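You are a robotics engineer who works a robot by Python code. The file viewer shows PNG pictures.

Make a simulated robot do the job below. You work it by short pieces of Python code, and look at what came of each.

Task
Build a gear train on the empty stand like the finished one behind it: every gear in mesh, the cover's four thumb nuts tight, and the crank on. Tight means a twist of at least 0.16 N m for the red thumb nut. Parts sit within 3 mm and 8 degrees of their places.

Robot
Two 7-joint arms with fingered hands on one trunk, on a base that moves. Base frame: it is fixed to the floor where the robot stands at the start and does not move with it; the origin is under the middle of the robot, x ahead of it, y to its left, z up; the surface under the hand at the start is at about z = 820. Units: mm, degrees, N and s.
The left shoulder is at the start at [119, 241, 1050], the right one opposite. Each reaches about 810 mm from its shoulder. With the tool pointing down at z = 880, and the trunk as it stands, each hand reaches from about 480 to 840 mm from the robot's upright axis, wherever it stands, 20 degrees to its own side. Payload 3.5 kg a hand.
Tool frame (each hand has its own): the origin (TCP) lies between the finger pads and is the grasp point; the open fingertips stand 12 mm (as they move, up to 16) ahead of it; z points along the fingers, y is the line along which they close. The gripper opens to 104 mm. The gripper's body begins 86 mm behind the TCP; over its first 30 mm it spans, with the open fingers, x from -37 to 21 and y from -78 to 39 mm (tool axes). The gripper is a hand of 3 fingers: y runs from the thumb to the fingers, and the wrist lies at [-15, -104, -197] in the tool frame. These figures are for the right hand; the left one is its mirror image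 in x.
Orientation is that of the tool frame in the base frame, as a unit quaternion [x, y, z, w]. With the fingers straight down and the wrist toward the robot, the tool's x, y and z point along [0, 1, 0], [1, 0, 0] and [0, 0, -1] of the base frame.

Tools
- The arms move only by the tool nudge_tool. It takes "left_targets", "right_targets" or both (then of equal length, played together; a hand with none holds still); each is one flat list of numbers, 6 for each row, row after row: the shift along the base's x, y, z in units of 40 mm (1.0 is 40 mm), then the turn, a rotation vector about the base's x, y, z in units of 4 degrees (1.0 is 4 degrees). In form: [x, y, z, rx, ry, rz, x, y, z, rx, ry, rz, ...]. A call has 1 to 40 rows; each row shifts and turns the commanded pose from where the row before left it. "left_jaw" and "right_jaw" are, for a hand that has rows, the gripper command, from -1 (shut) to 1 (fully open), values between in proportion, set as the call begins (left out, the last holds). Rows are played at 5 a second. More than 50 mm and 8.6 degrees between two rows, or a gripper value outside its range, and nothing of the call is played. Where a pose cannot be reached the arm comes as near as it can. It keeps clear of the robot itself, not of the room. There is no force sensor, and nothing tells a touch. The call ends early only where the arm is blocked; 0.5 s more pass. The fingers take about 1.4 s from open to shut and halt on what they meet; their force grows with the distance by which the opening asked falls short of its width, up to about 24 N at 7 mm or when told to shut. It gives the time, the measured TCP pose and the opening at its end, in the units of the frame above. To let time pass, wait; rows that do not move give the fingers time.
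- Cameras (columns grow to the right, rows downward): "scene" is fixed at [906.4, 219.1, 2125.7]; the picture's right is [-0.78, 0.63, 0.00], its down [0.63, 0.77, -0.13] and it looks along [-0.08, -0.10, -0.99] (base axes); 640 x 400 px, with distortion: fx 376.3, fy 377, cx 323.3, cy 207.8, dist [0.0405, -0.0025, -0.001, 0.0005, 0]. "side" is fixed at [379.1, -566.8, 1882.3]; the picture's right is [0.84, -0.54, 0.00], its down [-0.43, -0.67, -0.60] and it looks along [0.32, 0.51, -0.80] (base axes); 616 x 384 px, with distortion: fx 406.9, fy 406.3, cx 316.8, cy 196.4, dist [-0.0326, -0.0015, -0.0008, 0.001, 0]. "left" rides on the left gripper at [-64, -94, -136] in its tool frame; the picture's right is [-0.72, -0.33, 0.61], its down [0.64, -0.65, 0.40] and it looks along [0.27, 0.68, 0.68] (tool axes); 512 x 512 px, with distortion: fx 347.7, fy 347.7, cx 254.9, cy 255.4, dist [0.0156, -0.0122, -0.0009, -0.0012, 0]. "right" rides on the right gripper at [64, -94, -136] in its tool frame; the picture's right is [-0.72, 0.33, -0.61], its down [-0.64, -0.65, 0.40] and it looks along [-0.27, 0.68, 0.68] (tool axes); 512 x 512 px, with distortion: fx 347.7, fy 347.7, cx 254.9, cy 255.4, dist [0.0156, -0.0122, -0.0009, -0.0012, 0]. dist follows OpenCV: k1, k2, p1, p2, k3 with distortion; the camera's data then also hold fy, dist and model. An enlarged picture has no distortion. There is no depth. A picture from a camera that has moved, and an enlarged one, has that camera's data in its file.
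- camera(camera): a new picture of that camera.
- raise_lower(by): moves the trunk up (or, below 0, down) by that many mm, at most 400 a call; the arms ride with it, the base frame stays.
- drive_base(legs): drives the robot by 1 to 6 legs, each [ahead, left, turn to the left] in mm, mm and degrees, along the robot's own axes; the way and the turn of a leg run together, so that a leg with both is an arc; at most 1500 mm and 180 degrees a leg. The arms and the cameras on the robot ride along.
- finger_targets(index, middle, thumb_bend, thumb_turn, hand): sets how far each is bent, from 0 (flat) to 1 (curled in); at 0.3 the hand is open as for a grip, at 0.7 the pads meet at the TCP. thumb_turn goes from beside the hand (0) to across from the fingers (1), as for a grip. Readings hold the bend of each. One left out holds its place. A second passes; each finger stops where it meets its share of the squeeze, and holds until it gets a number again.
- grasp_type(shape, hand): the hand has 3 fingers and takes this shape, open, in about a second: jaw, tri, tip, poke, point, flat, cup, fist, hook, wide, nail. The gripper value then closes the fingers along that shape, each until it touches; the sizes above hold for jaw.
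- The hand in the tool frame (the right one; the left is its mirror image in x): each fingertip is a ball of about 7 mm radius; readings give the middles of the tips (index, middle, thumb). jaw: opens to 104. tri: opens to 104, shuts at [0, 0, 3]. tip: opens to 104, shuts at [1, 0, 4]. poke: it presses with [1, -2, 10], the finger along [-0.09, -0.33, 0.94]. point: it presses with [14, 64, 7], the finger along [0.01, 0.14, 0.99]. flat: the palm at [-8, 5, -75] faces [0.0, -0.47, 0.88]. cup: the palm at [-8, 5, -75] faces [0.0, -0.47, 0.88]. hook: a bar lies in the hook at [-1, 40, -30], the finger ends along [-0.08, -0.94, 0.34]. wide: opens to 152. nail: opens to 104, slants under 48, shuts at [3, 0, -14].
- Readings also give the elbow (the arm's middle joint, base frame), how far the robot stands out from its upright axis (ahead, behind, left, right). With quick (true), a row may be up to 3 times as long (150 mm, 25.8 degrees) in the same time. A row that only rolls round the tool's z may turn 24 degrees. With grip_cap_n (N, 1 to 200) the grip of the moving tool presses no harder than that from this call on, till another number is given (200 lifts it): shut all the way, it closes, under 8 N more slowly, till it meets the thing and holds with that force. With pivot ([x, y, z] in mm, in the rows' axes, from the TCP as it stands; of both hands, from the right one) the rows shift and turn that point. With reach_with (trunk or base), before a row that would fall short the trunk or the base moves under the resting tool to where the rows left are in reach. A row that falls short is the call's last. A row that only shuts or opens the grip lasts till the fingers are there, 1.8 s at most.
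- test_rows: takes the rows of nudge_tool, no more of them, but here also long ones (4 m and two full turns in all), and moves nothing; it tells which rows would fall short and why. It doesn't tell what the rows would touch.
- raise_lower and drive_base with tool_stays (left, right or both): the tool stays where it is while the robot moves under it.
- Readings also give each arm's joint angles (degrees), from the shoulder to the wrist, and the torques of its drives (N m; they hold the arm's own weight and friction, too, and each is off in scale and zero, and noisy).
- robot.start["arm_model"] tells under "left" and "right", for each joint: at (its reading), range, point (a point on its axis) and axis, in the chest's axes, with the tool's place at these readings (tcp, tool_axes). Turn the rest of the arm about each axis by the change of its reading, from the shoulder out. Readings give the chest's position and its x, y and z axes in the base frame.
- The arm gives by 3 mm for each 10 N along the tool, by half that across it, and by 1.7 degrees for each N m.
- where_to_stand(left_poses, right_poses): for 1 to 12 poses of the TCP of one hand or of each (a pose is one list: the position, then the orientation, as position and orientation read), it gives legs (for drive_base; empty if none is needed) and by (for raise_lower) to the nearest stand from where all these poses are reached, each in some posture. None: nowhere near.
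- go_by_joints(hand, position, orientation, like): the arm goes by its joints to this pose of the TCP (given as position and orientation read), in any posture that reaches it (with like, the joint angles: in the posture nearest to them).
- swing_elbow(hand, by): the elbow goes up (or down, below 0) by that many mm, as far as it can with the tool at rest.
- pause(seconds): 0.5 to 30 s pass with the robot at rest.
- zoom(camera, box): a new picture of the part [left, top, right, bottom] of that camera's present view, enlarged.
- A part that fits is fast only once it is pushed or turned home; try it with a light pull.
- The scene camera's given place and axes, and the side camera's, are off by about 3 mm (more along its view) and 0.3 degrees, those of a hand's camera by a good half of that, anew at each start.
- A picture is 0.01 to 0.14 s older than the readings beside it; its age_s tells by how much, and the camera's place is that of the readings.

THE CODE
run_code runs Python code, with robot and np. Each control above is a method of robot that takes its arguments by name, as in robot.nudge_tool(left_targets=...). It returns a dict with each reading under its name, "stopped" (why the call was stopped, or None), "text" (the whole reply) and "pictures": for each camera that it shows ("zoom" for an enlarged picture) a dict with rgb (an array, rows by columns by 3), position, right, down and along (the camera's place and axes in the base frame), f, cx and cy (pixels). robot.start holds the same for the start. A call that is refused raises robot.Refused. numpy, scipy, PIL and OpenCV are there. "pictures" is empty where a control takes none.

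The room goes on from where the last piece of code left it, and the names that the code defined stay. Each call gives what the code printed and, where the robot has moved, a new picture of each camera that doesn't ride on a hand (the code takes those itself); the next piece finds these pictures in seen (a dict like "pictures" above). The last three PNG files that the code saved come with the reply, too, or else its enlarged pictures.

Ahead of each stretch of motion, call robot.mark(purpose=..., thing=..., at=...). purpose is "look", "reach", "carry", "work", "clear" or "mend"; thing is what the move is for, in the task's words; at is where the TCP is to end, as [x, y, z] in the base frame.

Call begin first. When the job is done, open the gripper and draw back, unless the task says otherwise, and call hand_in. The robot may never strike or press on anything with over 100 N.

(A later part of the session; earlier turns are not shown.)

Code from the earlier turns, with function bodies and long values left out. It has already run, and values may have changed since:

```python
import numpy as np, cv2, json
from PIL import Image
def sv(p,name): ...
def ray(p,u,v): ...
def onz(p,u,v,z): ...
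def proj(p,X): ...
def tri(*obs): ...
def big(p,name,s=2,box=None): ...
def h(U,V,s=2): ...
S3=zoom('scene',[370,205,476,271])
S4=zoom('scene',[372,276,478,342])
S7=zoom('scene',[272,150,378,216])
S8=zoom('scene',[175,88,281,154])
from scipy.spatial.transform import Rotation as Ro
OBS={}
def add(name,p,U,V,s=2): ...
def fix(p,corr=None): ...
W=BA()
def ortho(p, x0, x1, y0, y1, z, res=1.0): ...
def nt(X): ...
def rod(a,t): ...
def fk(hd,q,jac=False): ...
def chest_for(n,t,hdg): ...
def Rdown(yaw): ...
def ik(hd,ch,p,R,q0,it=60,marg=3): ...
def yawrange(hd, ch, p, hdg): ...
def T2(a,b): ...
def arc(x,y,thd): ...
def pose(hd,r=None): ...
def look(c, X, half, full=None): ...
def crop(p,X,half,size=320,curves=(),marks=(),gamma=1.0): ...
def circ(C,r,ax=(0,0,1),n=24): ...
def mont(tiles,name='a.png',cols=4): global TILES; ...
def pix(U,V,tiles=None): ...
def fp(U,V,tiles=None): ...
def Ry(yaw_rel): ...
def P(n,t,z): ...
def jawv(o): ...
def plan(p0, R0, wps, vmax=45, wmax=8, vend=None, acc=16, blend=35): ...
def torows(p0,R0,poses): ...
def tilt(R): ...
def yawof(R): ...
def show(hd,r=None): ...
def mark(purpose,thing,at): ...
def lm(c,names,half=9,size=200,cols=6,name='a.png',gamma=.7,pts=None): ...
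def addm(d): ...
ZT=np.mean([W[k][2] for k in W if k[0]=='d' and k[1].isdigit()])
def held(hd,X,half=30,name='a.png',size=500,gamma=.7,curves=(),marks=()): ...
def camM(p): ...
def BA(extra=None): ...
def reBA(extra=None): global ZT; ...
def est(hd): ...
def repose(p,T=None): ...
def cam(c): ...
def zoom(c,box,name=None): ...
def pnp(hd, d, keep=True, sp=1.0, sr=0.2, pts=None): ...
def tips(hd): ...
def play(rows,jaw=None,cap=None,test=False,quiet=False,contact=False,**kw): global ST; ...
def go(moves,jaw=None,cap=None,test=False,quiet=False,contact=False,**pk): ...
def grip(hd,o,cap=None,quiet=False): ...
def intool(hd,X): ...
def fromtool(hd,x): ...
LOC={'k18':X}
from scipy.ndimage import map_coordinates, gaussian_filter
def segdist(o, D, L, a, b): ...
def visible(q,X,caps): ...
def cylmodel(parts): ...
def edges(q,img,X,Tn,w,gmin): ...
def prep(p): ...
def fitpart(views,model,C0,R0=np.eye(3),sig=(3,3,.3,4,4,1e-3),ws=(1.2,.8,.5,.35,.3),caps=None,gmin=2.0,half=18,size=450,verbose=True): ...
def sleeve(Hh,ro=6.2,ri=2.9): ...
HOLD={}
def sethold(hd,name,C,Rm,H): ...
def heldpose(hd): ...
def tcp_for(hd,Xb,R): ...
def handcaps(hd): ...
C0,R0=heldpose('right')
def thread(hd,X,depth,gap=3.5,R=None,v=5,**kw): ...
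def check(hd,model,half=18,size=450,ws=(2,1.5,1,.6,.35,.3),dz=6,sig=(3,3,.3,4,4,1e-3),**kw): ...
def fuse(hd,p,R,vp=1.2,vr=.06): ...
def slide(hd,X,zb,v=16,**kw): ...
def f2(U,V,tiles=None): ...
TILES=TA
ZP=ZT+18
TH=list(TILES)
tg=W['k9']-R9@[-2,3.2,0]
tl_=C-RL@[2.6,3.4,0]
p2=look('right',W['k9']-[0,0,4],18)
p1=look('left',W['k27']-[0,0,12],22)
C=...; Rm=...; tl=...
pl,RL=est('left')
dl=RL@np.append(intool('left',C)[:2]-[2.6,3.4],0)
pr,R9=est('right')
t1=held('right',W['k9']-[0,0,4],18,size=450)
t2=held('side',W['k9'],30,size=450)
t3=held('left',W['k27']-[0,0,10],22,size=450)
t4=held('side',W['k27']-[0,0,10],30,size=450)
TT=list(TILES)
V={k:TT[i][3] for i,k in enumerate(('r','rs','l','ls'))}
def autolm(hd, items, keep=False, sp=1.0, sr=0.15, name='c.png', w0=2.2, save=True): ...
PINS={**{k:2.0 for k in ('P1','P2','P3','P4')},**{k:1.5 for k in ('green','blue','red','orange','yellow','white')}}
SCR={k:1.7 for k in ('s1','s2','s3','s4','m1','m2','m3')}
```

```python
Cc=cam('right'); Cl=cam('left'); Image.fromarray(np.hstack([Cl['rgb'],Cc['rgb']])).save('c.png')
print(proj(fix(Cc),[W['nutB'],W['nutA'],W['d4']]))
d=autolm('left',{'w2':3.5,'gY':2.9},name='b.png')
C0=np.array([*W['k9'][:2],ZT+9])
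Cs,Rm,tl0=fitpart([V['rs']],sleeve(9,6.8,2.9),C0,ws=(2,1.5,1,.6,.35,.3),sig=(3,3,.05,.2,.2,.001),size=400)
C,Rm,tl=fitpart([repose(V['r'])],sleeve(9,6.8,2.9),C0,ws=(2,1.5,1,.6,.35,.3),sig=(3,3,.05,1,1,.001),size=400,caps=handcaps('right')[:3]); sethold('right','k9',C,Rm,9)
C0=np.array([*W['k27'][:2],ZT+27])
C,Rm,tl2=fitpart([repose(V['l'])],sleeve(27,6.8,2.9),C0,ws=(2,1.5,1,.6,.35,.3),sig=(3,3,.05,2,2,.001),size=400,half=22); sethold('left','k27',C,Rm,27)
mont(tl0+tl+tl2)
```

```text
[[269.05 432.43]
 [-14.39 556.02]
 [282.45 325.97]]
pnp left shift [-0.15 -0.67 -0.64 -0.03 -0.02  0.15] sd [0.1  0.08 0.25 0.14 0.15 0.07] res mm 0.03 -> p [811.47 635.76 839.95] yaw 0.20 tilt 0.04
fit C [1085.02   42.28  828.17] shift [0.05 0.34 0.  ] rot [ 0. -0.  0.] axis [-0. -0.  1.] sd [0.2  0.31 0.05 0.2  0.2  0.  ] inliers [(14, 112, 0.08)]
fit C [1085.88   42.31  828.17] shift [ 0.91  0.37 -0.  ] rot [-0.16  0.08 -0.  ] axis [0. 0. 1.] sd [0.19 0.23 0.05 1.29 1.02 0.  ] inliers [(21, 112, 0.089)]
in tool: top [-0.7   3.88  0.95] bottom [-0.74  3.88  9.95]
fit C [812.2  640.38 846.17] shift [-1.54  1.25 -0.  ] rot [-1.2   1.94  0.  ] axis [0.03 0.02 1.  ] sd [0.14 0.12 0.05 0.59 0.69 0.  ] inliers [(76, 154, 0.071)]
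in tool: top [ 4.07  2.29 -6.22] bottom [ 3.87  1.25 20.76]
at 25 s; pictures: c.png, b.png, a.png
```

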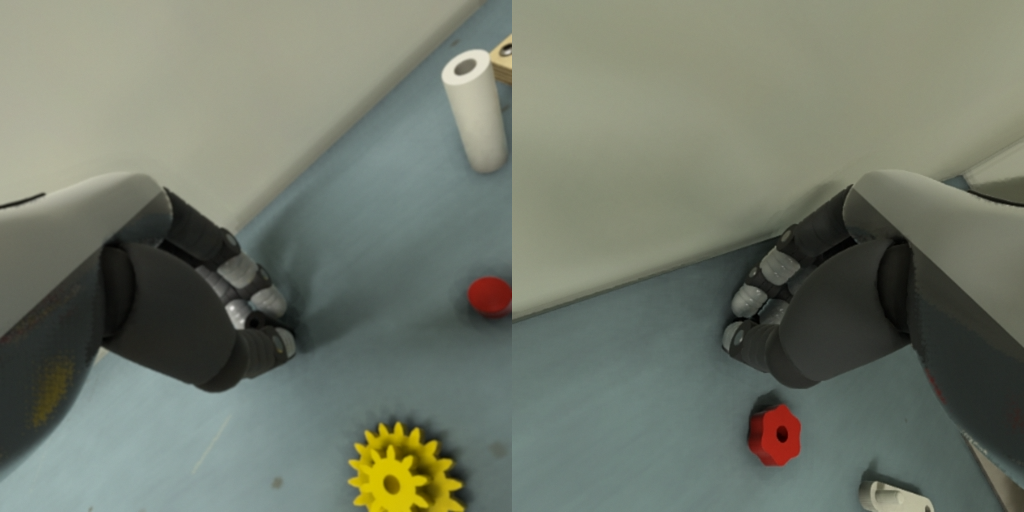

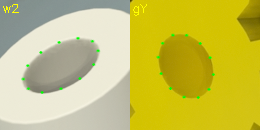

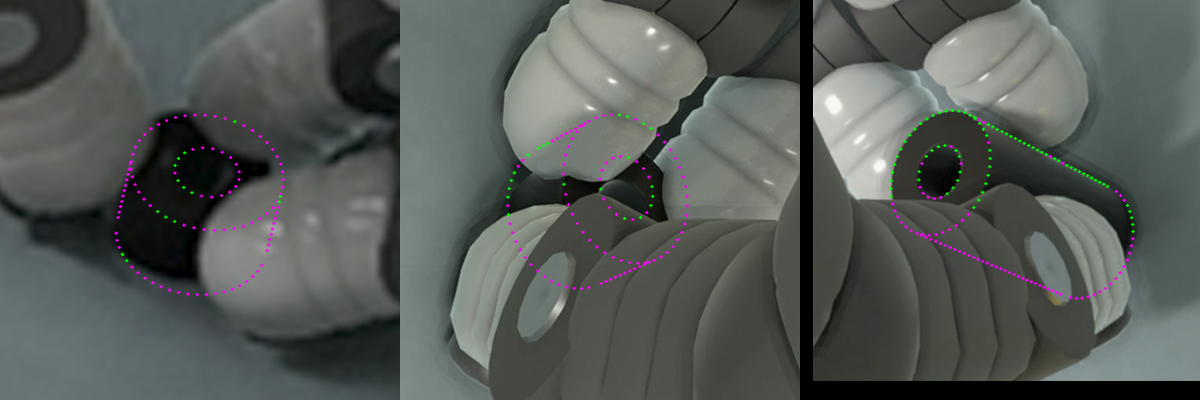

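```python
pr,R9=est('right'); pl,RL=est('left')
mark('carry','9 mm and 27 mm black spacer sleeves',pr+[-10,-4,60])
r=go({'right':[(pr+[0,0,12],R9,8),(pr+[-10,-4,60],R9)],'left':[(pl+[0,0,12],RL,8),(pl+[-5,-2,70],RL)]})
X=fromtool('right',[-2,2,5])
t1=held('right',X,16,size=450,gamma=.5); t2=held('side',X,22,size=450,gamma=.5); TT=[t1,t2]
C,Rm,tl=check('left',sleeve(27,6.8,2.9),half=22,dz=10); mont([t1,t2]+tl)
```

```text
right t=26.6 est [1073.44   41.21  889.2 ] nt [1021.36 -332.88] yaw -60.0 reading-pred [ 0.75 -0.42  2.18] [ 0.21 -0.19 -0.07] open 8.0 tips [[6.2, 9.7, 3.2], [-10.2, 10.3, 3.6], [-0.3, -11.3, 2.7]] 
   q [110.6, 21.1, -91.4, 38.7, 55.7, -88.3, 82.7] tau [12.15, -1.56, 4.11, -0.07, -0.31, 0.24, 0.04] elbow [ 693. -330. 1070.] 
left t=26.6 est [806.54 633.88 910.06] nt [976.09 315.54] yaw 0.2 reading-pred [1.13 2.44 1.95] [0.01 0.15 0.01] open 8.9 tips [[-7.2, 8.8, 4.1], [10.1, 11.2, 4.6], [0.5, -11.7, 2.0]] 
   q [108.1, 33.2, -79.4, 52.0, 75.2, -64.3, 14.4] tau [15.24, 0.04, 4.44, 1.13, -0.1, 0.66, 0.01] elbow [ 602.  365. 1063.] 
fit C [807.43 639.15 916.26] shift [ 0.16  0.66 -0.02] rot [-0.79 -0.39  0.  ] axis [0.03 0.04 1.  ] sd [0.23 0.26 0.32 0.55 0.64 0.  ] inliers [(73, 154, 0.083)]
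  in tool [ 4.63  2.68 -6.2 ] was [ 4.07  2.29 -6.22]
at 27 s; pictures: scene, side, a.png
```

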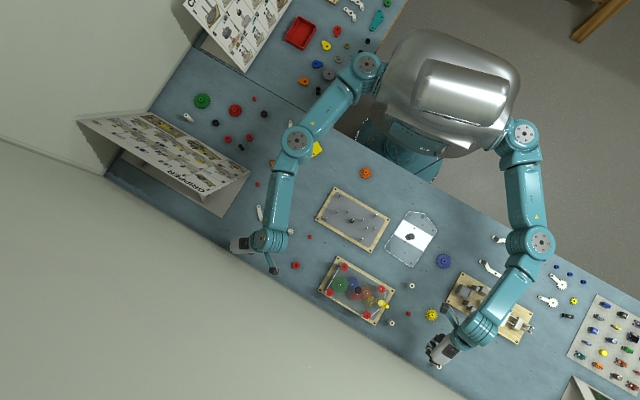

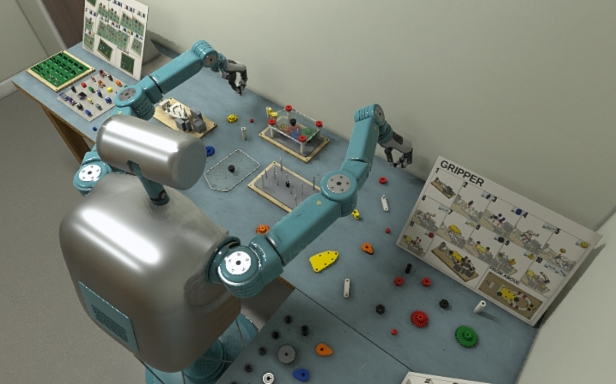

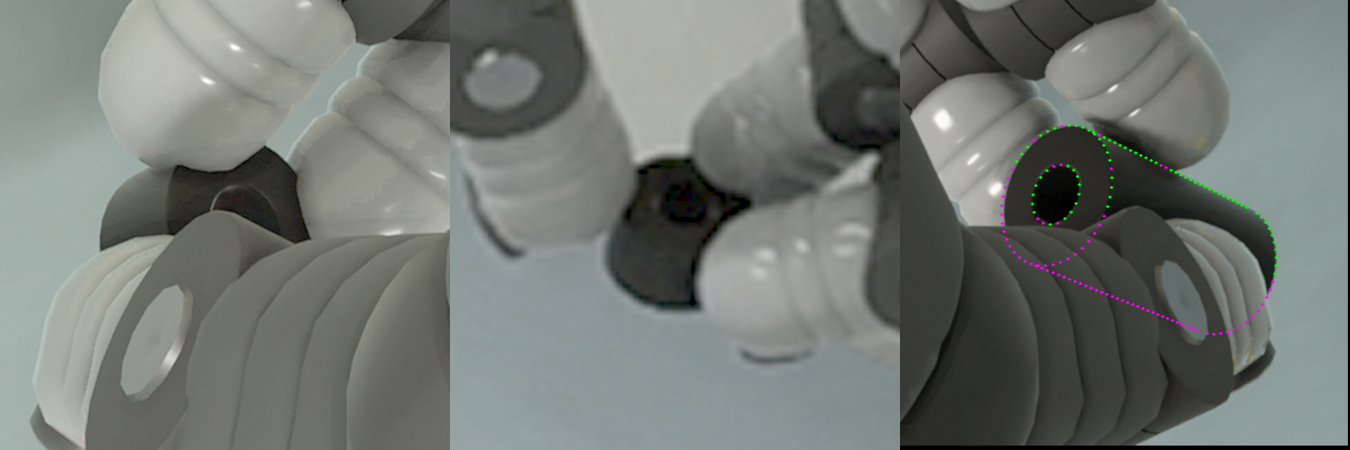

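```python
sethold('left','k27',C,Rm,27)
p1=TILES[0][3]; p2=TILES[1][3]
C0=onz(*fp(243,224),fromtool('right',[0,0,1.2])[2])
caps=handcaps('right'); T=tips('right'); caps=caps[:3]+[(T[0]+[0,0,0],fromtool('right',[7,24,-8]),6.8,7)]
C,Rm,tl=fitpart([p1],sleeve(9,6.8,2.9),C0,ws=(.8,.6,.35,.3),sig=(3,3,.05,4,4,.001),size=450,caps=caps,half=14); print(intool('right',C))
C2,Rm2,tl2=fitpart([p2],sleeve(9,6.8,2.9),onz(*fp(684,203),C[2]),ws=(.8,.6,.35,.3),sig=(3,3,.05,5,5,.001),size=450,half=14,caps=[]); print(intool('right',C2))
mont(tl+tl2)
```

```text
in tool: top [ 4.63  2.68 -6.2 ] bottom [ 4.02  1.68 20.77]
fit C [1072.53   39.55  888.  ] shift [-0.28 -0.24 -0.  ] rot [ 0.34  1.7  -0.  ] axis [ 0.03 -0.01  1.  ] sd [0.23 0.17 0.05 2.21 3.47 0.  ] inliers [(31, 112, 0.095)]
[-1.86  0.36  1.2 ]
fit C [1074.07   37.32  888.  ] shift [ 0.46 -0.52 -0.  ] rot [-0.81 -4.02 -0.  ] axis [-0.07  0.01  1.  ] sd [0.2  0.3  0.05 3.87 2.44 0.  ] inliers [(27, 112, 0.102)]
[-2.59  2.98  1.2 ]
at 27 s; pictures: a.png
```

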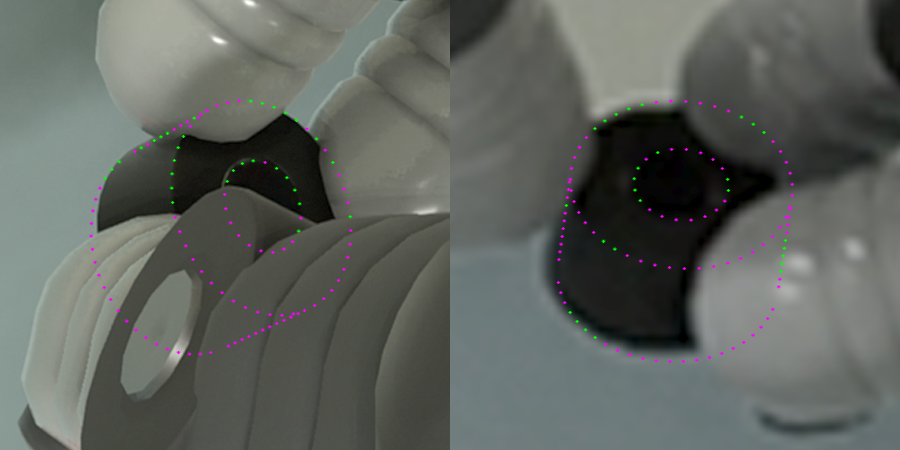

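```python
sethold('right','k9',fromtool('right',[-2.2,1.0,1.9]),np.eye(3),9)
pr,R9=est('right'); pl,RL=est('left'); R=Ry(3); tg=tcp_for('right',W['orange']+[0,0,9],R)
mv={'right':[(P(960,-290,965),Ry(-45)),(tg+[0,0,50],R),(tg,R,20)],'left':[(P(900,270,960),RL),(P(790,190,960),RL)]}
r=go(mv,test=True)
mark('carry','9 mm black spacer sleeve',tg)
r=go(mv)
d=autolm('right',{**PINS,**SCR},keep=True)
C0,R0=heldpose('right'); p1=look('right',C0-[0,0,4],14)
caps=handcaps('right'); T=tips('right'); caps=caps[:3]+[(T[0]+[0,0,0],fromtool('right',[7,24,-8]),6.8,7)]
C,Rm,tl=fitpart([p1],sleeve(9,6.5,2.85),C0,ws=(.8,.6,.35,.3),sig=(3,3,.05,3,3,.001),size=450,caps=caps,half=14); print(intool('right',C))
t2=held('side',C0-[0,0,4],25,size=450,gamma=.5,curves=[circ(C,6.5),circ(C-[0,0,9],6.5)],marks=[W['orange']]); mont(tl+[t2])
```

```text
in tool: top [-2.2  1.   1.9] bottom [-2.22  1.   10.9 ]
rows 14 every row is in reach
right t=29.8 est [724.06 208.29 915.87] nt [751.4 -55.2] yaw 3.0 reading-pred [ 1.37 -0.13  1.74] [-0.03  0.16  0.01] open 6.6 tips [[6.2, 9.7, 3.2], [-10.2, 10.3, 3.6], [-0.3, -11.3, 2.7]] 
   q [116.4, 25.1, -86.3, 121.7, 65.5, -97.2, 96.4] tau [8.61, -0.92, 6.92, -1.13, -0.32, 0.01, 0.08] elbow [ 681. -353. 1101.] 
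left t=29.8 est [675.22 451.88 960.18] nt [789.89 190.23] yaw 0.2 reading-pred [-0.31  1.91  1.5 ] [0.01 0.13 0.01] open 5.2 tips [[-5.5, 8.7, 3.2], [10.1, 11.2, 4.6], [-0.5, -12.2, 2.9]] 
   q [115.7, 50.2, -79.5, 116.0, 71.2, -85.1, 60.3] tau [10.45, -0.6, 5.28, -0.56, -0.74, 0.5, -0.01] elbow [ 538.  435. 1090.] 
pnp right shift [ 0.92 -0.69  0.36 -0.09  0.12  0.01] sd [0.13 0.06 0.21 0.04 0.04 0.02] res mm 0.23 -> p [724.98 207.6  916.23] yaw 3.02 tilt 0.20
fit C [725.67 206.46 914.33] shift [-1.09  0.49 -0.  ] rot [ 2.02 -3.12  0.  ] axis [-0.05 -0.04  1.  ] sd [0.23 0.19 0.05 1.82 2.89 0.  ] inliers [(34, 109, 0.062)]
[-1.32  0.19  1.9 ]
at 30 s; pictures: scene, side, c.png, a.png
```

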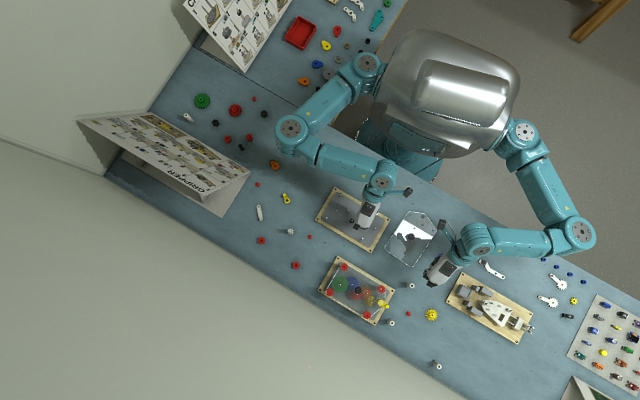

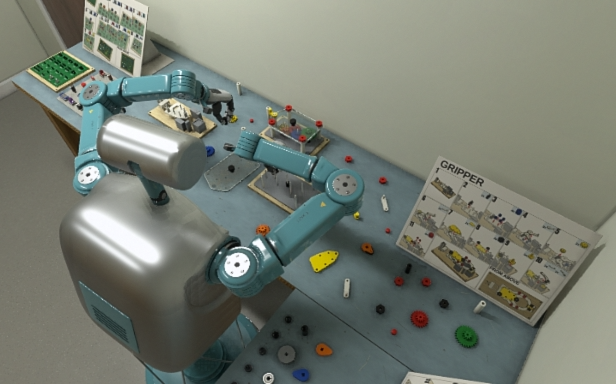

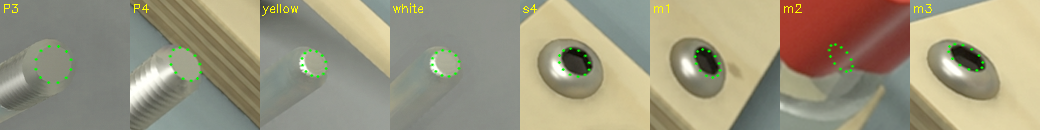

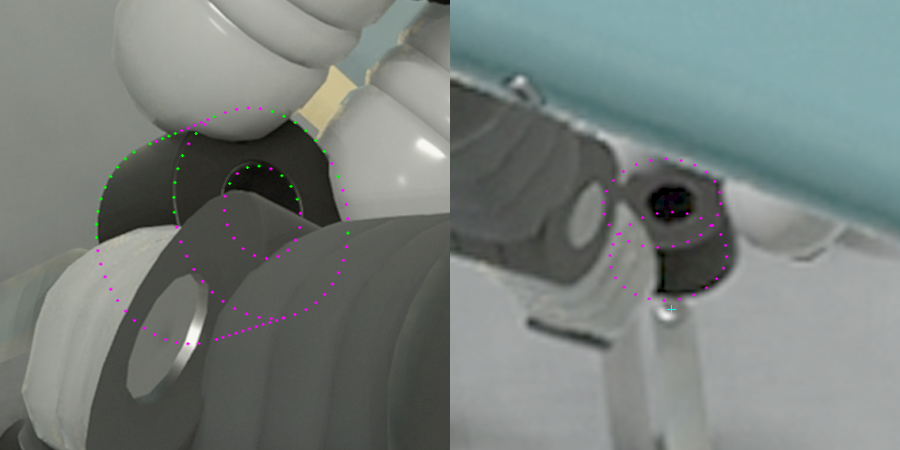

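```python
for k in ('m2','yellow','white'): OBS[k].pop()
ps=dict(TILES[1][3]); A=TILES[1][4]; ps['cx']+=-2/A[0,0]; ps['cy']+=4/A[0,0]
C,Rm,tl=fitpart([p1,ps],sleeve(9,6.6,2.85),C+[.4,0,0],Rm,ws=(1,.8,.6,.35,.3),sig=(3,3,1.5,4,4,.001),size=450,caps=caps+[(T[1],fromtool('right',[-12,24,-8]),6.8,7)],half=14); print(intool('right',C)); mont(tl)
sethold('right','k9',C,Rm,9); print(C-Rm[:,2]*9-W['orange'])
```

```text
fit C [726.77 206.77 913.48] shift [ 0.7   0.31 -0.85] rot [-3.39  1.35 -0.  ] axis [-0.03  0.02  1.  ] sd [0.27 0.16 0.21 1.44 2.47 0.  ] inliers [(27, 111, 0.067), (18, 111, 0.082)]
[-1.47  1.32  2.75]
in tool: top [-1.47  1.32  2.75] bottom [-1.77  1.53 11.74]
[ 1.63 -0.33  8.63]
at 30 s; pictures: a.png
```

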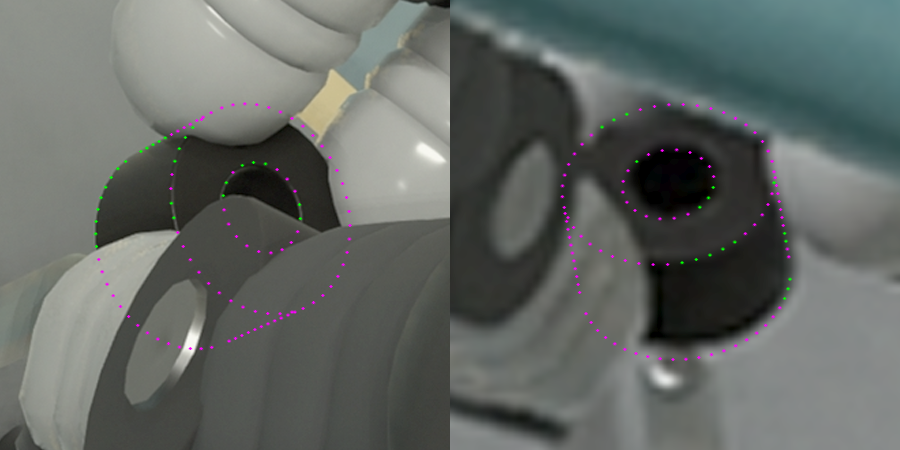

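```python
r=thread('right',W['orange']+[.1,-.2,0],6.5)
C0,R0=heldpose('right')
t1=held('right',C0-[0,0,4],14,size=400,gamma=.5,curves=[circ(C0,6.5),circ(C0,2.85,n=12)]); t2=held('side',C0-[0,0,4],25,size=400,gamma=.5,curves=[circ(C0,6.5),circ(C0-[0,0,9],6.5)]); mont([t1,t2])
```

```text
right t=31.3 est [723.48 207.72 901.12] nt [750.65 -55.53] yaw 3.0 reading-pred [0.35 0.47 1.59] [ 0.07 -0.01 -0.01] open 6.6 tips [[6.2, 9.7, 3.2], [-10.2, 10.3, 3.6], [-0.3, -11.3, 2.7]] 
   q [114.7, 24.8, -87.6, 122.4, 63.2, -96.8, 97.6] tau [8.34, 0.17, 6.78, -0.18, -0.39, 0.13, 0.09] elbow [ 682. -351. 1090.]
at 31 s; pictures: scene, side, a.png
```

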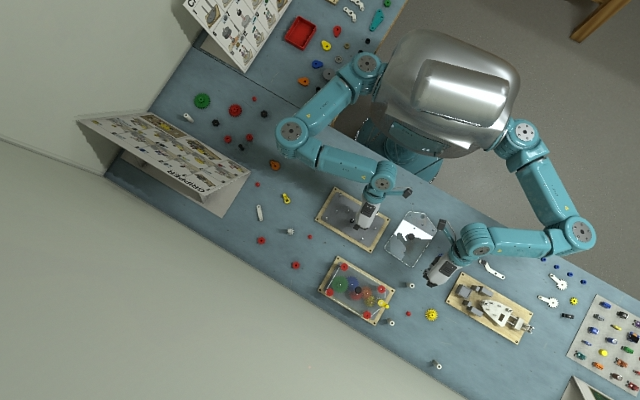

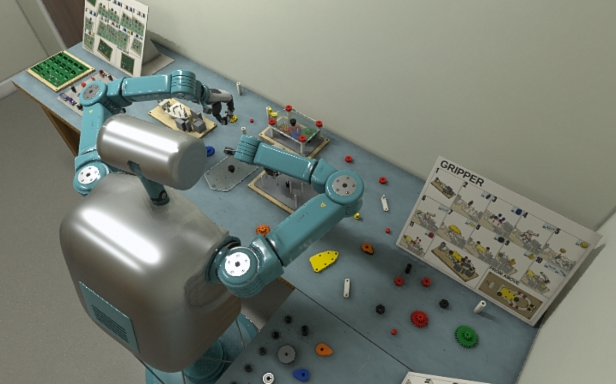

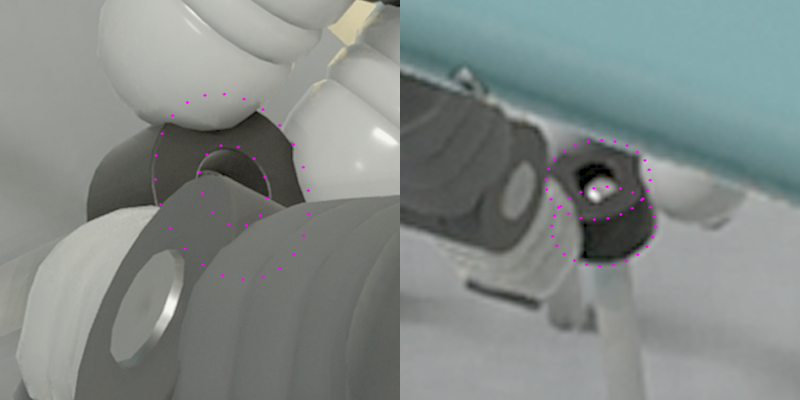

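```python
r=slide('right',W['orange'],ZP+1.5,quiet=True)
C0,R0=heldpose('right')
t1=held('right',C0-[0,0,4],30,size=400,gamma=.6,curves=[circ(C0,6.5)]); t2=held('side',C0+[0,0,10],45,size=400,gamma=.6); 
Tk=(np.array([1082.5,45.65,850.2]),Ry(-60.1))
for (U,V_),xx in (((238,433),9),((699,214),-9),((349,33),15),((1153,252),-2),((1203,394),-20)):
    p,u,v=pix(U,V_,TH); o,d=ray(fix(p),u,v); o=Tk[1].T@(o-Tk[0]); d=Tk[1].T@d; print(o+d*(xx-o[0])/d[0])
mont([t1,t2])
```

```text
[  9.   -29.64 -17.25]
[ -9.   -26.86 -18.92]
[ 15.    26.08 -10.17]
[ -2.    27.59 -11.87]
Traceback (most recent call last):
  File "code53", line 6, in <module>
    p,u,v=pix(U,V_,TH); o,d=ray(fix(p),u,v); o=Tk[1].T@(o-Tk[0]); d=Tk[1].T@d; print(o+d*(xx-o[0])/d[0])
    ^^^^^
TypeError: cannot unpack non-iterable NoneType object
at 33 s; pictures: scene, side, 277_zoom.png, 279_zoom.png
```

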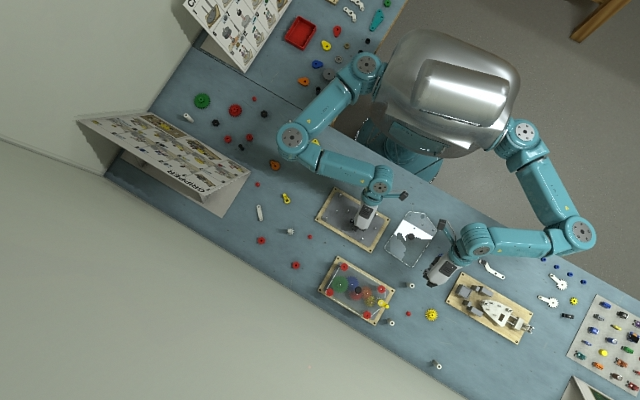

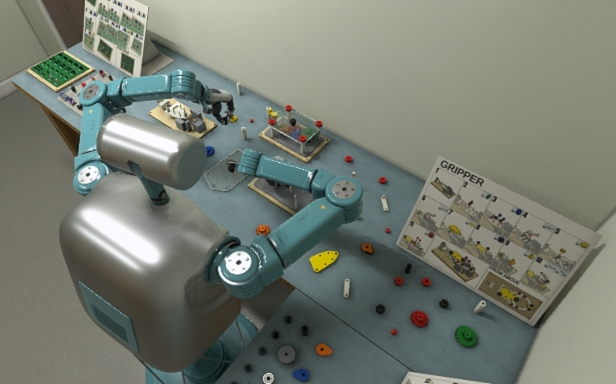

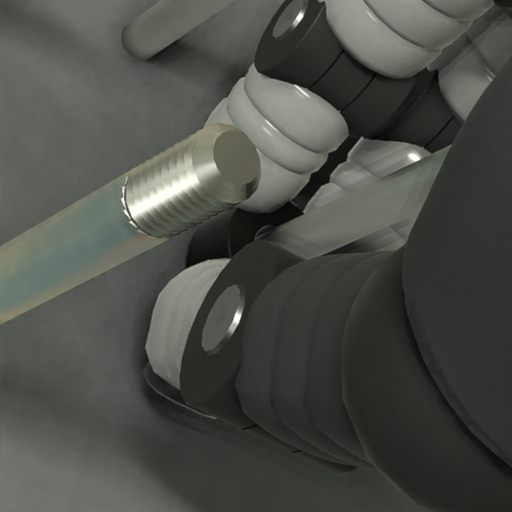

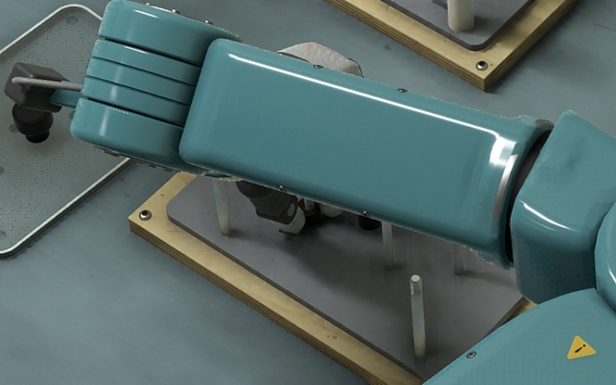

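```python
def handballs(hd,y0):
    s=1 if hd=='right' else -1; B=[]
    chains=[[((6,y0,3.5),6.8),((7.5,y0+13,-7),8),((8,y0*.6+28.5,-31),9),((10,24,-72),11)],[((-11,y0,4),7.2),((-12,y0+15,-6),8.5),((-13,y0*.6+34,-31),9.5),((-14,27,-78),12)],[((0,-y0,2.5),8),((0,-y0-9,-18),9.5),((0,-y0*.6-31,-45),12),((0,-48,-80),19)],[((-3,15,-92),24),((-8,-55,-125),30),((-15,-104,-197),45)],[((64,-94,-136),22),((30,-104,-180),10)]]
    for ch in chains:
        for (a,r1),(b,r2) in zip(ch[:-1],ch[1:]):
            for t in np.linspace(0,1,9): B.append([*(np.array(a)*(1-t)+np.array(b)*t)*[s,1,1],r1+(r2-r1)*t])
    return np.array(B)
OBST={k:(W[k],3 if k[0]=='P' else 2.5,W[k][2]) for k in PINS}
OBST['k18']=(W['red'],6.7,ZP+18); OBST['k9']=(W['orange'],6.7,ZP+9)
def clearance(hd,p,R,y0,skip=(),obst=None):
    B=handballs(hd,y0); X=B[:,:3]@R.T+p; out=[]
    for k,(c,r,zt) in (obst or OBST).items():
        if k in skip: continue
        dh=np.linalg.norm(X[:,:2]-c[:2],axis=1)-r; dz=X[:,2]-zt
        d=np.where(dz>0,np.hypot(np.maximum(dh,0),dz),np.where(dh>0,dh,np.maximum(dh,dz)))-B[:,3]; out.append((round(float(d.min()),1),k))
    return sorted(out)[:2]
def yawscan(hd,X,ztcp,y0,c,skip=(),ys=range(-90,100,15),obst=None):
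    for y in ys:
        R=Ry(y); p=np.array([X[0],X[1],ztcp])-R@[c[0],c[1],0]; print(y,clearance(hd,p,R,y0,skip,obst),end=' | ')
    print()
def upright(hd,R):
    a=R@HOLD[hd]['R'][:,2]; v=np.cross(a,[0,0,1]); return Ro.from_rotvec(v).as_matrix()@R
yawscan('left',W['blue'],ZP+21,19,(4,2),skip=('blue',),ys=range(-45,50,15))
yawscan('right',W['green'],ZP+30,19,(-2,3),skip=('green',),ys=range(-75,80,15))
mark('clear','9 mm black spacer sleeve',est('right')[0])
r=grip('right',21,quiet=True)
p,R=est('right'); R2=Ry(0); tg=W['k36']-R2@[-2,3.2,0]; tg[2]=ZT+52
pl,RL=est('left'); RL=upright('left',Ry(0)); tl_=tcp_for('left',W['blue']+[0,0,8],RL)
rr=torows(p,R,plan(p,R,[(p+[0,0,120],R),(tg+[-15,-5,90],R2),(tg,R2,20)]))
rl=[np.zeros(6)]*5+torows(*est('left'),plan(*est('left'),[(tl_+[0,0,35],RL),(tl_,RL,20)]))
r=play({'right':rr,'left':rl},test=True)
mark('carry','27 mm black spacer sleeve',tl_)
r=play({'right':rr,'left':rl},{'right':24})
PINS={**{k:2.0 for k in ('P1','P2','P3','P4')},**{k:1.4 for k in ('green','blue','red','orange','yellow','white')}}
SCR={k:1.6 for k in ('s1','s2','s3','s4','m1','m3')}
d=autolm('left',{**PINS,**SCR})
C,Rm,tl=check('left',sleeve(27,6.7,2.9),half=22,dz=10,sig=(3,3,.05,4,4,.001))
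t2=held('side',C-[0,0,18],30,size=450,gamma=.6,curves=[circ(C,6.7),circ(C-Rm[:,2]*27,6.7)],marks=[W['blue']]); mont(tl+[t2])
```

```text
-45 [(-7.8, 'green'), (19.5, 'P2')] | -30 [(-5.8, 'green'), (17.9, 'k18')] | -15 [(3.1, 'green'), (13.1, 'k18')] | 0 [(8.1, 'k18'), (11.5, 'green')] | 15 [(2.4, 'k18'), (5.4, 'red')] | 30 [(-2.7, 'red'), (-2.2, 'k18')] | 45 [(-10.6, 'red'), (-3.1, 'k18')] | 
-75 [(0.1, 'blue'), (10.0, 'red')] | -60 [(-9.4, 'blue'), (1.1, 'P2')] | -45 [(-7.6, 'P2'), (-6.5, 'blue')] | -30 [(-4.4, 'P2'), (3.0, 'blue')] | -15 [(-8.6, 'P2'), (11.9, 'blue')] | 0 [(-5.6, 'P2'), (8.5, 'P1')] | 15 [(1.4, 'P1'), (4.6, 'P2')] | 30 [(3.0, 'P1'), (13.0, 'P2')] | 45 [(11.8, 'P1'), (19.3, 'P2')] | 60 [(15.0, 'blue'), (15.4, 'red')] | 75 [(7.8, 'blue'), (11.7, 'red')] | 
rows 20 every row is in reach
right t=38.5 est [ 882.7  -256.67  871.28] nt [ 739.31 -546.33] yaw 0.1 reading-pred [-0.7   2.35  1.73] [ 0.19 -0.13  0.27] open 23.0 tips [[6.1, 19.1, 4.1], [-10.9, 18.9, 4.1], [0.0, -20.4, 3.0]] 
   q [112.4, 107.6, -91.0, 111.7, 83.7, -58.6, 10.8] tau [2.18, -1.86, 7.46, 1.01, -0.02, 0.86, 0.11] elbow [ 357. -578. 1040.] 
left t=38.5 est [743.11 148.3  924.37] nt [ 748.51 -118.07] yaw -0.0 reading-pred [-0.22  1.95  0.55] [-0.14 -0.28  0.04] open 7.3 tips [[-5.5, 8.7, 3.2], [10.9, 10.9, 4.8], [0.2, -12.4, 3.0]] 
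   q [120.5, -4.6, -90.1, 97.2, 65.1, -92.3, 95.9] tau [11.17, 1.27, 5.25, -0.85, -0.94, -0.01, 0.01] elbow [ 637.  173. 1126.] 
pnp left shift [ 0.24  0.14 -0.49 -0.04 -0.23  0.04] sd [0.09 0.1  0.13 0.08 0.07 0.05] res mm 0.14 -> p [743.35 148.45 923.88] yaw 0.04 tilt 2.64
fit C [743.45 153.23 930.27] shift [-0.6  -0.28 -0.  ] rot [1.06 0.39 0.  ] axis [ 0.   -0.02  1.  ] sd [0.13 0.15 0.05 1.15 1.09 0.  ] inliers [(73, 153, 0.079)]
  in tool [ 4.57  2.01 -6.23] was [ 4.63  2.68 -6.2 ]
at 38 s; pictures: scene, side, c.png, a.png
```

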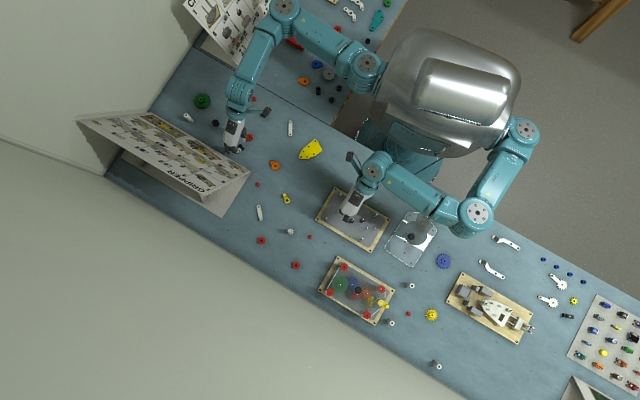

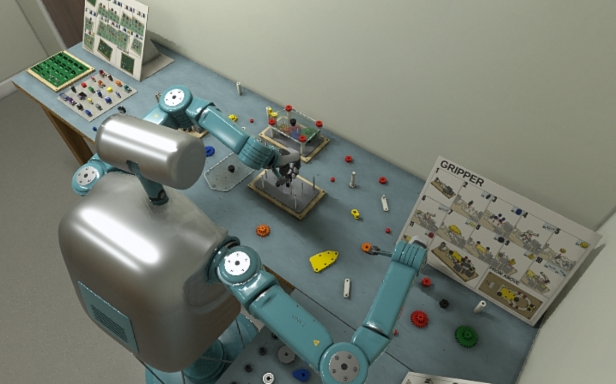

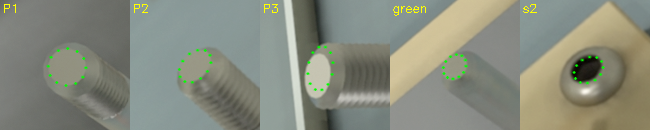

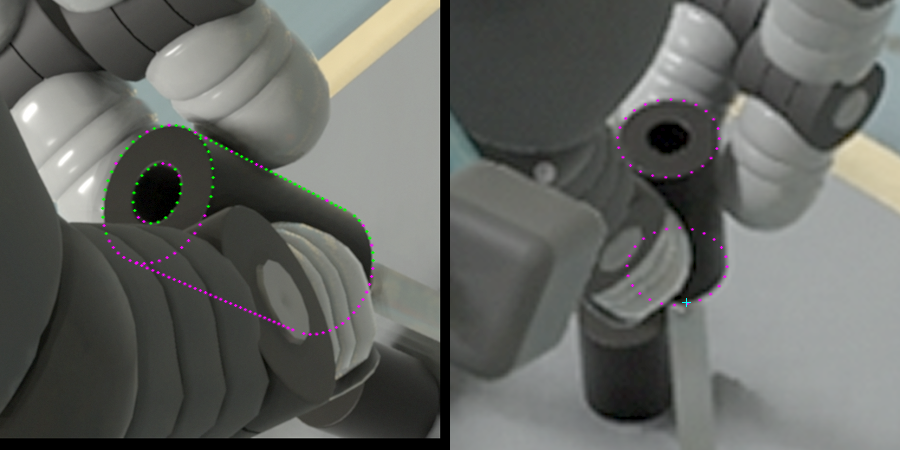

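```python
sethold('left','k27',C,Rm,27)
d=autolm('left',{k:v for k,v in {**PINS,**SCR}.items() if k!='P3'},save=False)
C,Rm=heldpose('left'); print(C-Rm[:,2]*27-W['blue'])
r=thread('left',W['blue'],8)
C,Rm,tl=check('left',sleeve(27,6.7,2.9),half=22,dz=10,sig=(3,3,.05,4,4,.001),size=400)
t2=held('side',C-[0,0,18],30,size=400,gamma=.6,curves=[circ(C,6.7),circ(C-Rm[:,2]*27,6.7)],marks=[W['blue']]); mont(tl+[t2])
tl=lm('right','k36 nutC nutD crankH crankK gR bn1 d7'.split(),name='b.png')
```

```text
in tool: top [ 4.57  2.01 -6.23] bottom [ 4.49  1.01 20.75]
pnp left shift [ 0.31  0.24 -0.57  0.01 -0.1  -0.08] sd [0.2  0.15 0.36 0.1  0.08 0.08] res mm 0.06 -> p [743.67 148.69 923.31] yaw -0.05 tilt 2.72
[-0.28  0.82  6.86]
left t=39.9 est [743.95 147.89 908.54] nt [ 749.16 -118.75] yaw -0.0 reading-pred [0.55 1.93 3.15] [-0.05  0.16  0.07] open 7.3 tips [[-5.5, 8.7, 3.2], [10.9, 10.9, 4.8], [0.2, -12.4, 3.0]] 
   q [119.0, -4.9, -91.5, 97.6, 63.4, -91.6, 97.0] tau [10.61, 1.44, 5.15, -0.96, -1.01, 0.09, -0.05] elbow [ 644.  176. 1119.] 
fit C [744.05 152.66 914.93] shift [ 0.01 -0.01 -0.  ] rot [ 0.62 -0.21 -0.  ] axis [-0.   -0.03  1.  ] sd [0.13 0.14 0.05 0.6  0.67 0.  ] inliers [(78, 153, 0.084)]
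  in tool [ 4.56  2.02 -6.23] was [ 4.57  2.01 -6.23]
at 40 s; pictures: scene, side, x.png, a.png, b.png
```

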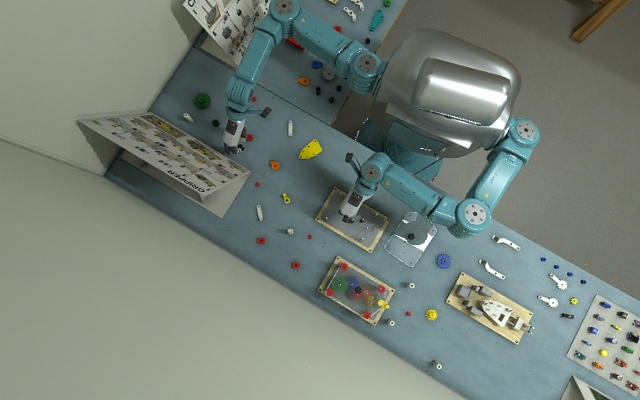

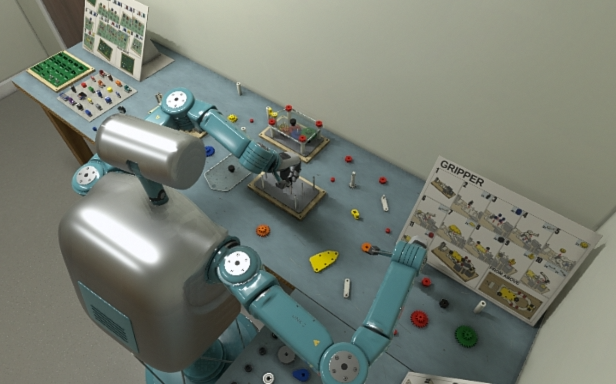

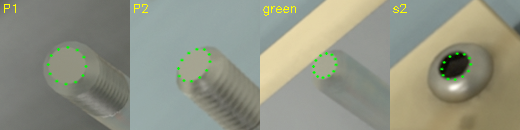

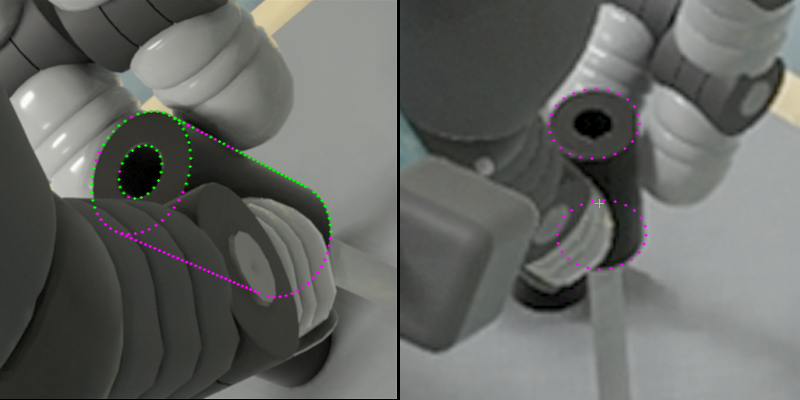

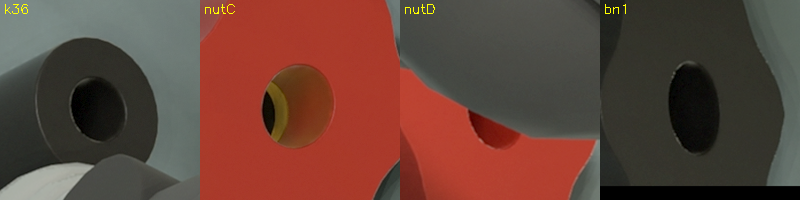

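```python
d={'k36':(98,109),'nutC':(298,106),'bn1':(694,107)}
pnp('right',d,keep=True)
def mont(tiles,name='a.png',cols=4):
    global TILES
    s=tiles[0][0].shape[0]; rows=(len(tiles)+cols-1)//cols; cols=min(cols,len(tiles))
    im=np.zeros((rows*s,cols*s,3),np.uint8); TILES=[]
    for i,(t,(p,A)) in enumerate(tiles):
        r,c=divmod(i,cols); im[r*s:(r+1)*s,c*s:(c+1)*s]=t; TILES.append((c*s,r*s,s,p,A))
    if name and not name.startswith('/tmp'): Image.fromarray(im).save(name)
R2=Ry(0); tg=W['k36']-R2@[-2,3.0,0]; tg[2]=ZT+30
pl,RL=est('left'); b=tcp_for('left',[*W['blue'][:2],ZP+.5],RL)
mark('carry','27 mm black spacer sleeve',b)
r=go({'left':[(b+[0,0,6],RL,16),(b,RL,5)],'right':[(tg,R2,10)]})
p2=look('right',W['k36']-[0,0,14],26)
C,Rm,tl=fitpart([p2],sleeve(36,6.6,2.85),np.array([*W['k36'][:2],ZT+36]),ws=(2,1.5,1,.6,.35,.3),sig=(3,3,.02,.2,.2,.001),half=26,size=400); print(intool('right',C))
t2=held('side',W['blue']-[0,0,35],45,size=400,gamma=.6); mont(tl+[t2])
```

```text
pnp right shift [ 0.1   0.6   0.84 -0.07  0.02  0.07] sd [0.22 0.11 0.38 0.12 0.18 0.06] res mm 0.06 -> p [ 882.81 -256.06  872.12] yaw 0.16 tilt 0.02
left t=41.3 est [744.01 147.94 858.34] nt [ 749.23 -118.72] yaw -0.0 reading-pred [1.25 2.23 1.72] [-0.05  0.15  0.07] open 7.4 tips [[-6.1, 8.0, 4.0], [10.9, 10.9, 4.8], [0.2, -12.4, 3.0]] 
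   q [111.9, -5.1, -94.3, 98.7, 56.1, -91.4, 98.9] tau [11.42, 0.66, 5.56, 0.0, -0.86, -0.12, 0.01] elbow [ 649.  173. 1078.] 
right t=41.3 est [ 882.98 -256.99  849.13] nt [ 739.46 -546.72] yaw -0.0 reading-pred [-0.49  0.58  0.23] [ 0.12 -0.22 -0.14] open 23.0 tips [[6.1, 19.1, 4.1], [-10.9, 18.9, 4.1], [0.0, -20.4, 3.0]] 
   q [112.6, 108.0, -95.3, 112.1, 81.4, -54.9, 12.0] tau [1.96, -3.09, 7.73, 0.63, 0.07, 0.69, 0.07] elbow [ 354. -576. 1042.] 
fit C [ 886.56 -258.23  855.17] shift [ 0.07 -0.41 -0.  ] rot [-0.04 -0.06 -0.  ] axis [-0.  0.  1.] sd [0.1  0.07 0.02 0.2  0.29 0.  ] inliers [(133, 175, 0.062)]
[-2.4   2.93 -6.05]
at 41 s; pictures: scene, side, a.png
```

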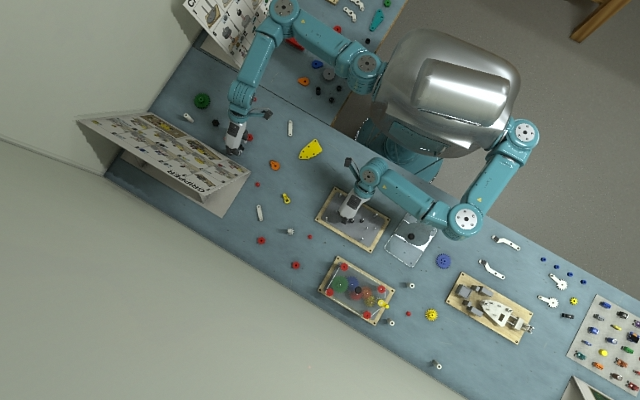

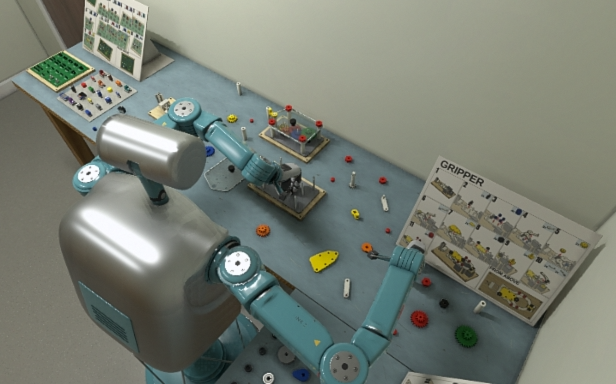

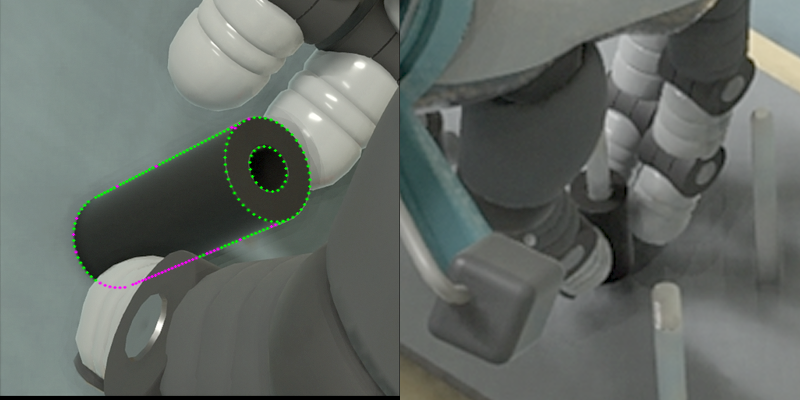

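```python
mark('reach','36 mm black spacer sleeve',est('right')[0])
r=play({'right':[np.zeros(6)],'left':[np.zeros(6)]},{'right':7.5,'left':22},7)
p2=look('right',W['k36']-[0,0,14],26)
C,Rm,tl=fitpart([p2],sleeve(36,6.6,2.85),np.array([*W['k36'][:2],ZT+36]),ws=(2,1.5,1,.6,.35,.3),sig=(3,3,.02,2,2,.001),half=26,size=400); sethold('right','k36',C,Rm,36)
OBST['k27']=(W['blue'],6.7,ZP+27)
def ring(p,C,r,n=720):
    t=np.linspace(0,2*np.pi,n,endpoint=False); X=C+r*np.stack([np.cos(t),np.sin(t),0*t],1); uv=proj(fix(p),X)
    return t,np.stack([map_coordinates(p['rgb'][...,c].astype(float),[uv[:,1],uv[:,0]],order=1) for c in range(3)],1)
W['gO']=onz(fix(S7),*h(1134,267),ZT+17)
for k,p in (('gY',S4),('gO',S7),('gR',S8),('gB',S3),('gG',S8)):
    out=[]
    for z,rs in ((0,np.arange(8,13.1,1)),(-9,np.arange(16,32,1.))):
        best=[]
        for r_ in rs:
            t,v=ring(p,W[k]+[0,0,z],r_); F=np.abs(np.fft.rfft(v-v.mean(0),axis=0)).sum(1); n=F[8:40].argmax()+8; best.append((int(F[n]/360),int(n),float(r_)))
        out.append(sorted(best)[::-1][:3])
    print(k,out)
for a,b in (('white','yellow'),('yellow','orange'),('orange','red'),('red','blue'),('blue','green')): print(a,b,np.linalg.norm((W[a]-W[b])[:2]).round(2))
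mont(tl+[held('side',W['gB']-[0,0,8],32,size=400,curves=[circ(W['gB']-[0,0,9],27,n=50),circ(W['gB']-[0,0,17],27,n=50),circ(W['gB'],12)])])
```

```text
right t=42.7 est [ 882.97 -257.    849.09] nt [ 739.44 -546.73] yaw -0.0 reading-pred [-0.58  0.59  0.37] [ 0.11 -0.21 -0.13] open 10.9 tips [[6.1, 9.2, 2.9], [-10.6, 10.4, 2.7], [-0.3, -11.3, 1.8]] 
   q [112.6, 108.0, -95.3, 112.1, 81.4, -54.9, 12.0] tau [2.11, -2.15, 7.72, 0.78, 0.05, 0.74, 0.07] elbow [ 354. -576. 1042.] 
left t=42.7 est [744.05 148.01 858.43] nt [ 749.29 -118.67] yaw -0.0 reading-pred [0.99 2.16 2.06] [-0.04  0.13  0.06] open 21.2 tips [[-5.2, 17.6, 4.2], [11.2, 18.0, 4.4], [-0.4, -17.5, 3.2]] 
   q [111.9, -5.1, -94.3, 98.6, 56.1, -91.5, 98.9] tau [11.19, 0.29, 5.42, -0.21, -0.93, -0.05, 0.0] elbow [ 649.  173. 1078.] 
fit C [ 886.49 -258.89  855.17] shift [-0.   -1.08  0.  ] rot [1.05 0.86 0.  ] axis [ 0.01 -0.02  1.  ] sd [0.12 0.12 0.02 0.29 0.4  0.  ] inliers [(86, 175, 0.07)]
in tool: top [-3.    2.66 -6.09] bottom [-2.19  2.35 29.9 ]
gY [[(181, 10, 9.0), (162, 10, 10.0), (152, 10, 8.0)], [(199, 18, 17.0), (194, 18, 18.0), (160, 18, 16.0)]]
gO [[(128, 10, 9.0), (113, 10, 10.0), (102, 10, 8.0)], [(123, 20, 19.0), (115, 20, 20.0), (96, 20, 18.0)]]
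gR [[(72, 10, 9.0), (66, 10, 10.0), (57, 10, 8.0)], [(58, 22, 21.0), (49, 22, 22.0), (44, 22, 20.0)]]
gB [[(121, 10, 9.0), (108, 10, 10.0), (97, 10, 8.0)], [(118, 24, 23.0), (103, 24, 24.0), (98, 24, 22.0)]]
gG [[(64, 10, 9.0), (56, 10, 10.0), (49, 10, 8.0)], [(52, 27, 26.0), (45, 27, 27.0), (45, 27, 25.0)]]
white yellow 28.47
yellow orange 30.41
orange red 32.53
red blue 34.69
blue green 37.59
at 43 s; pictures: scene, side, a.png
```

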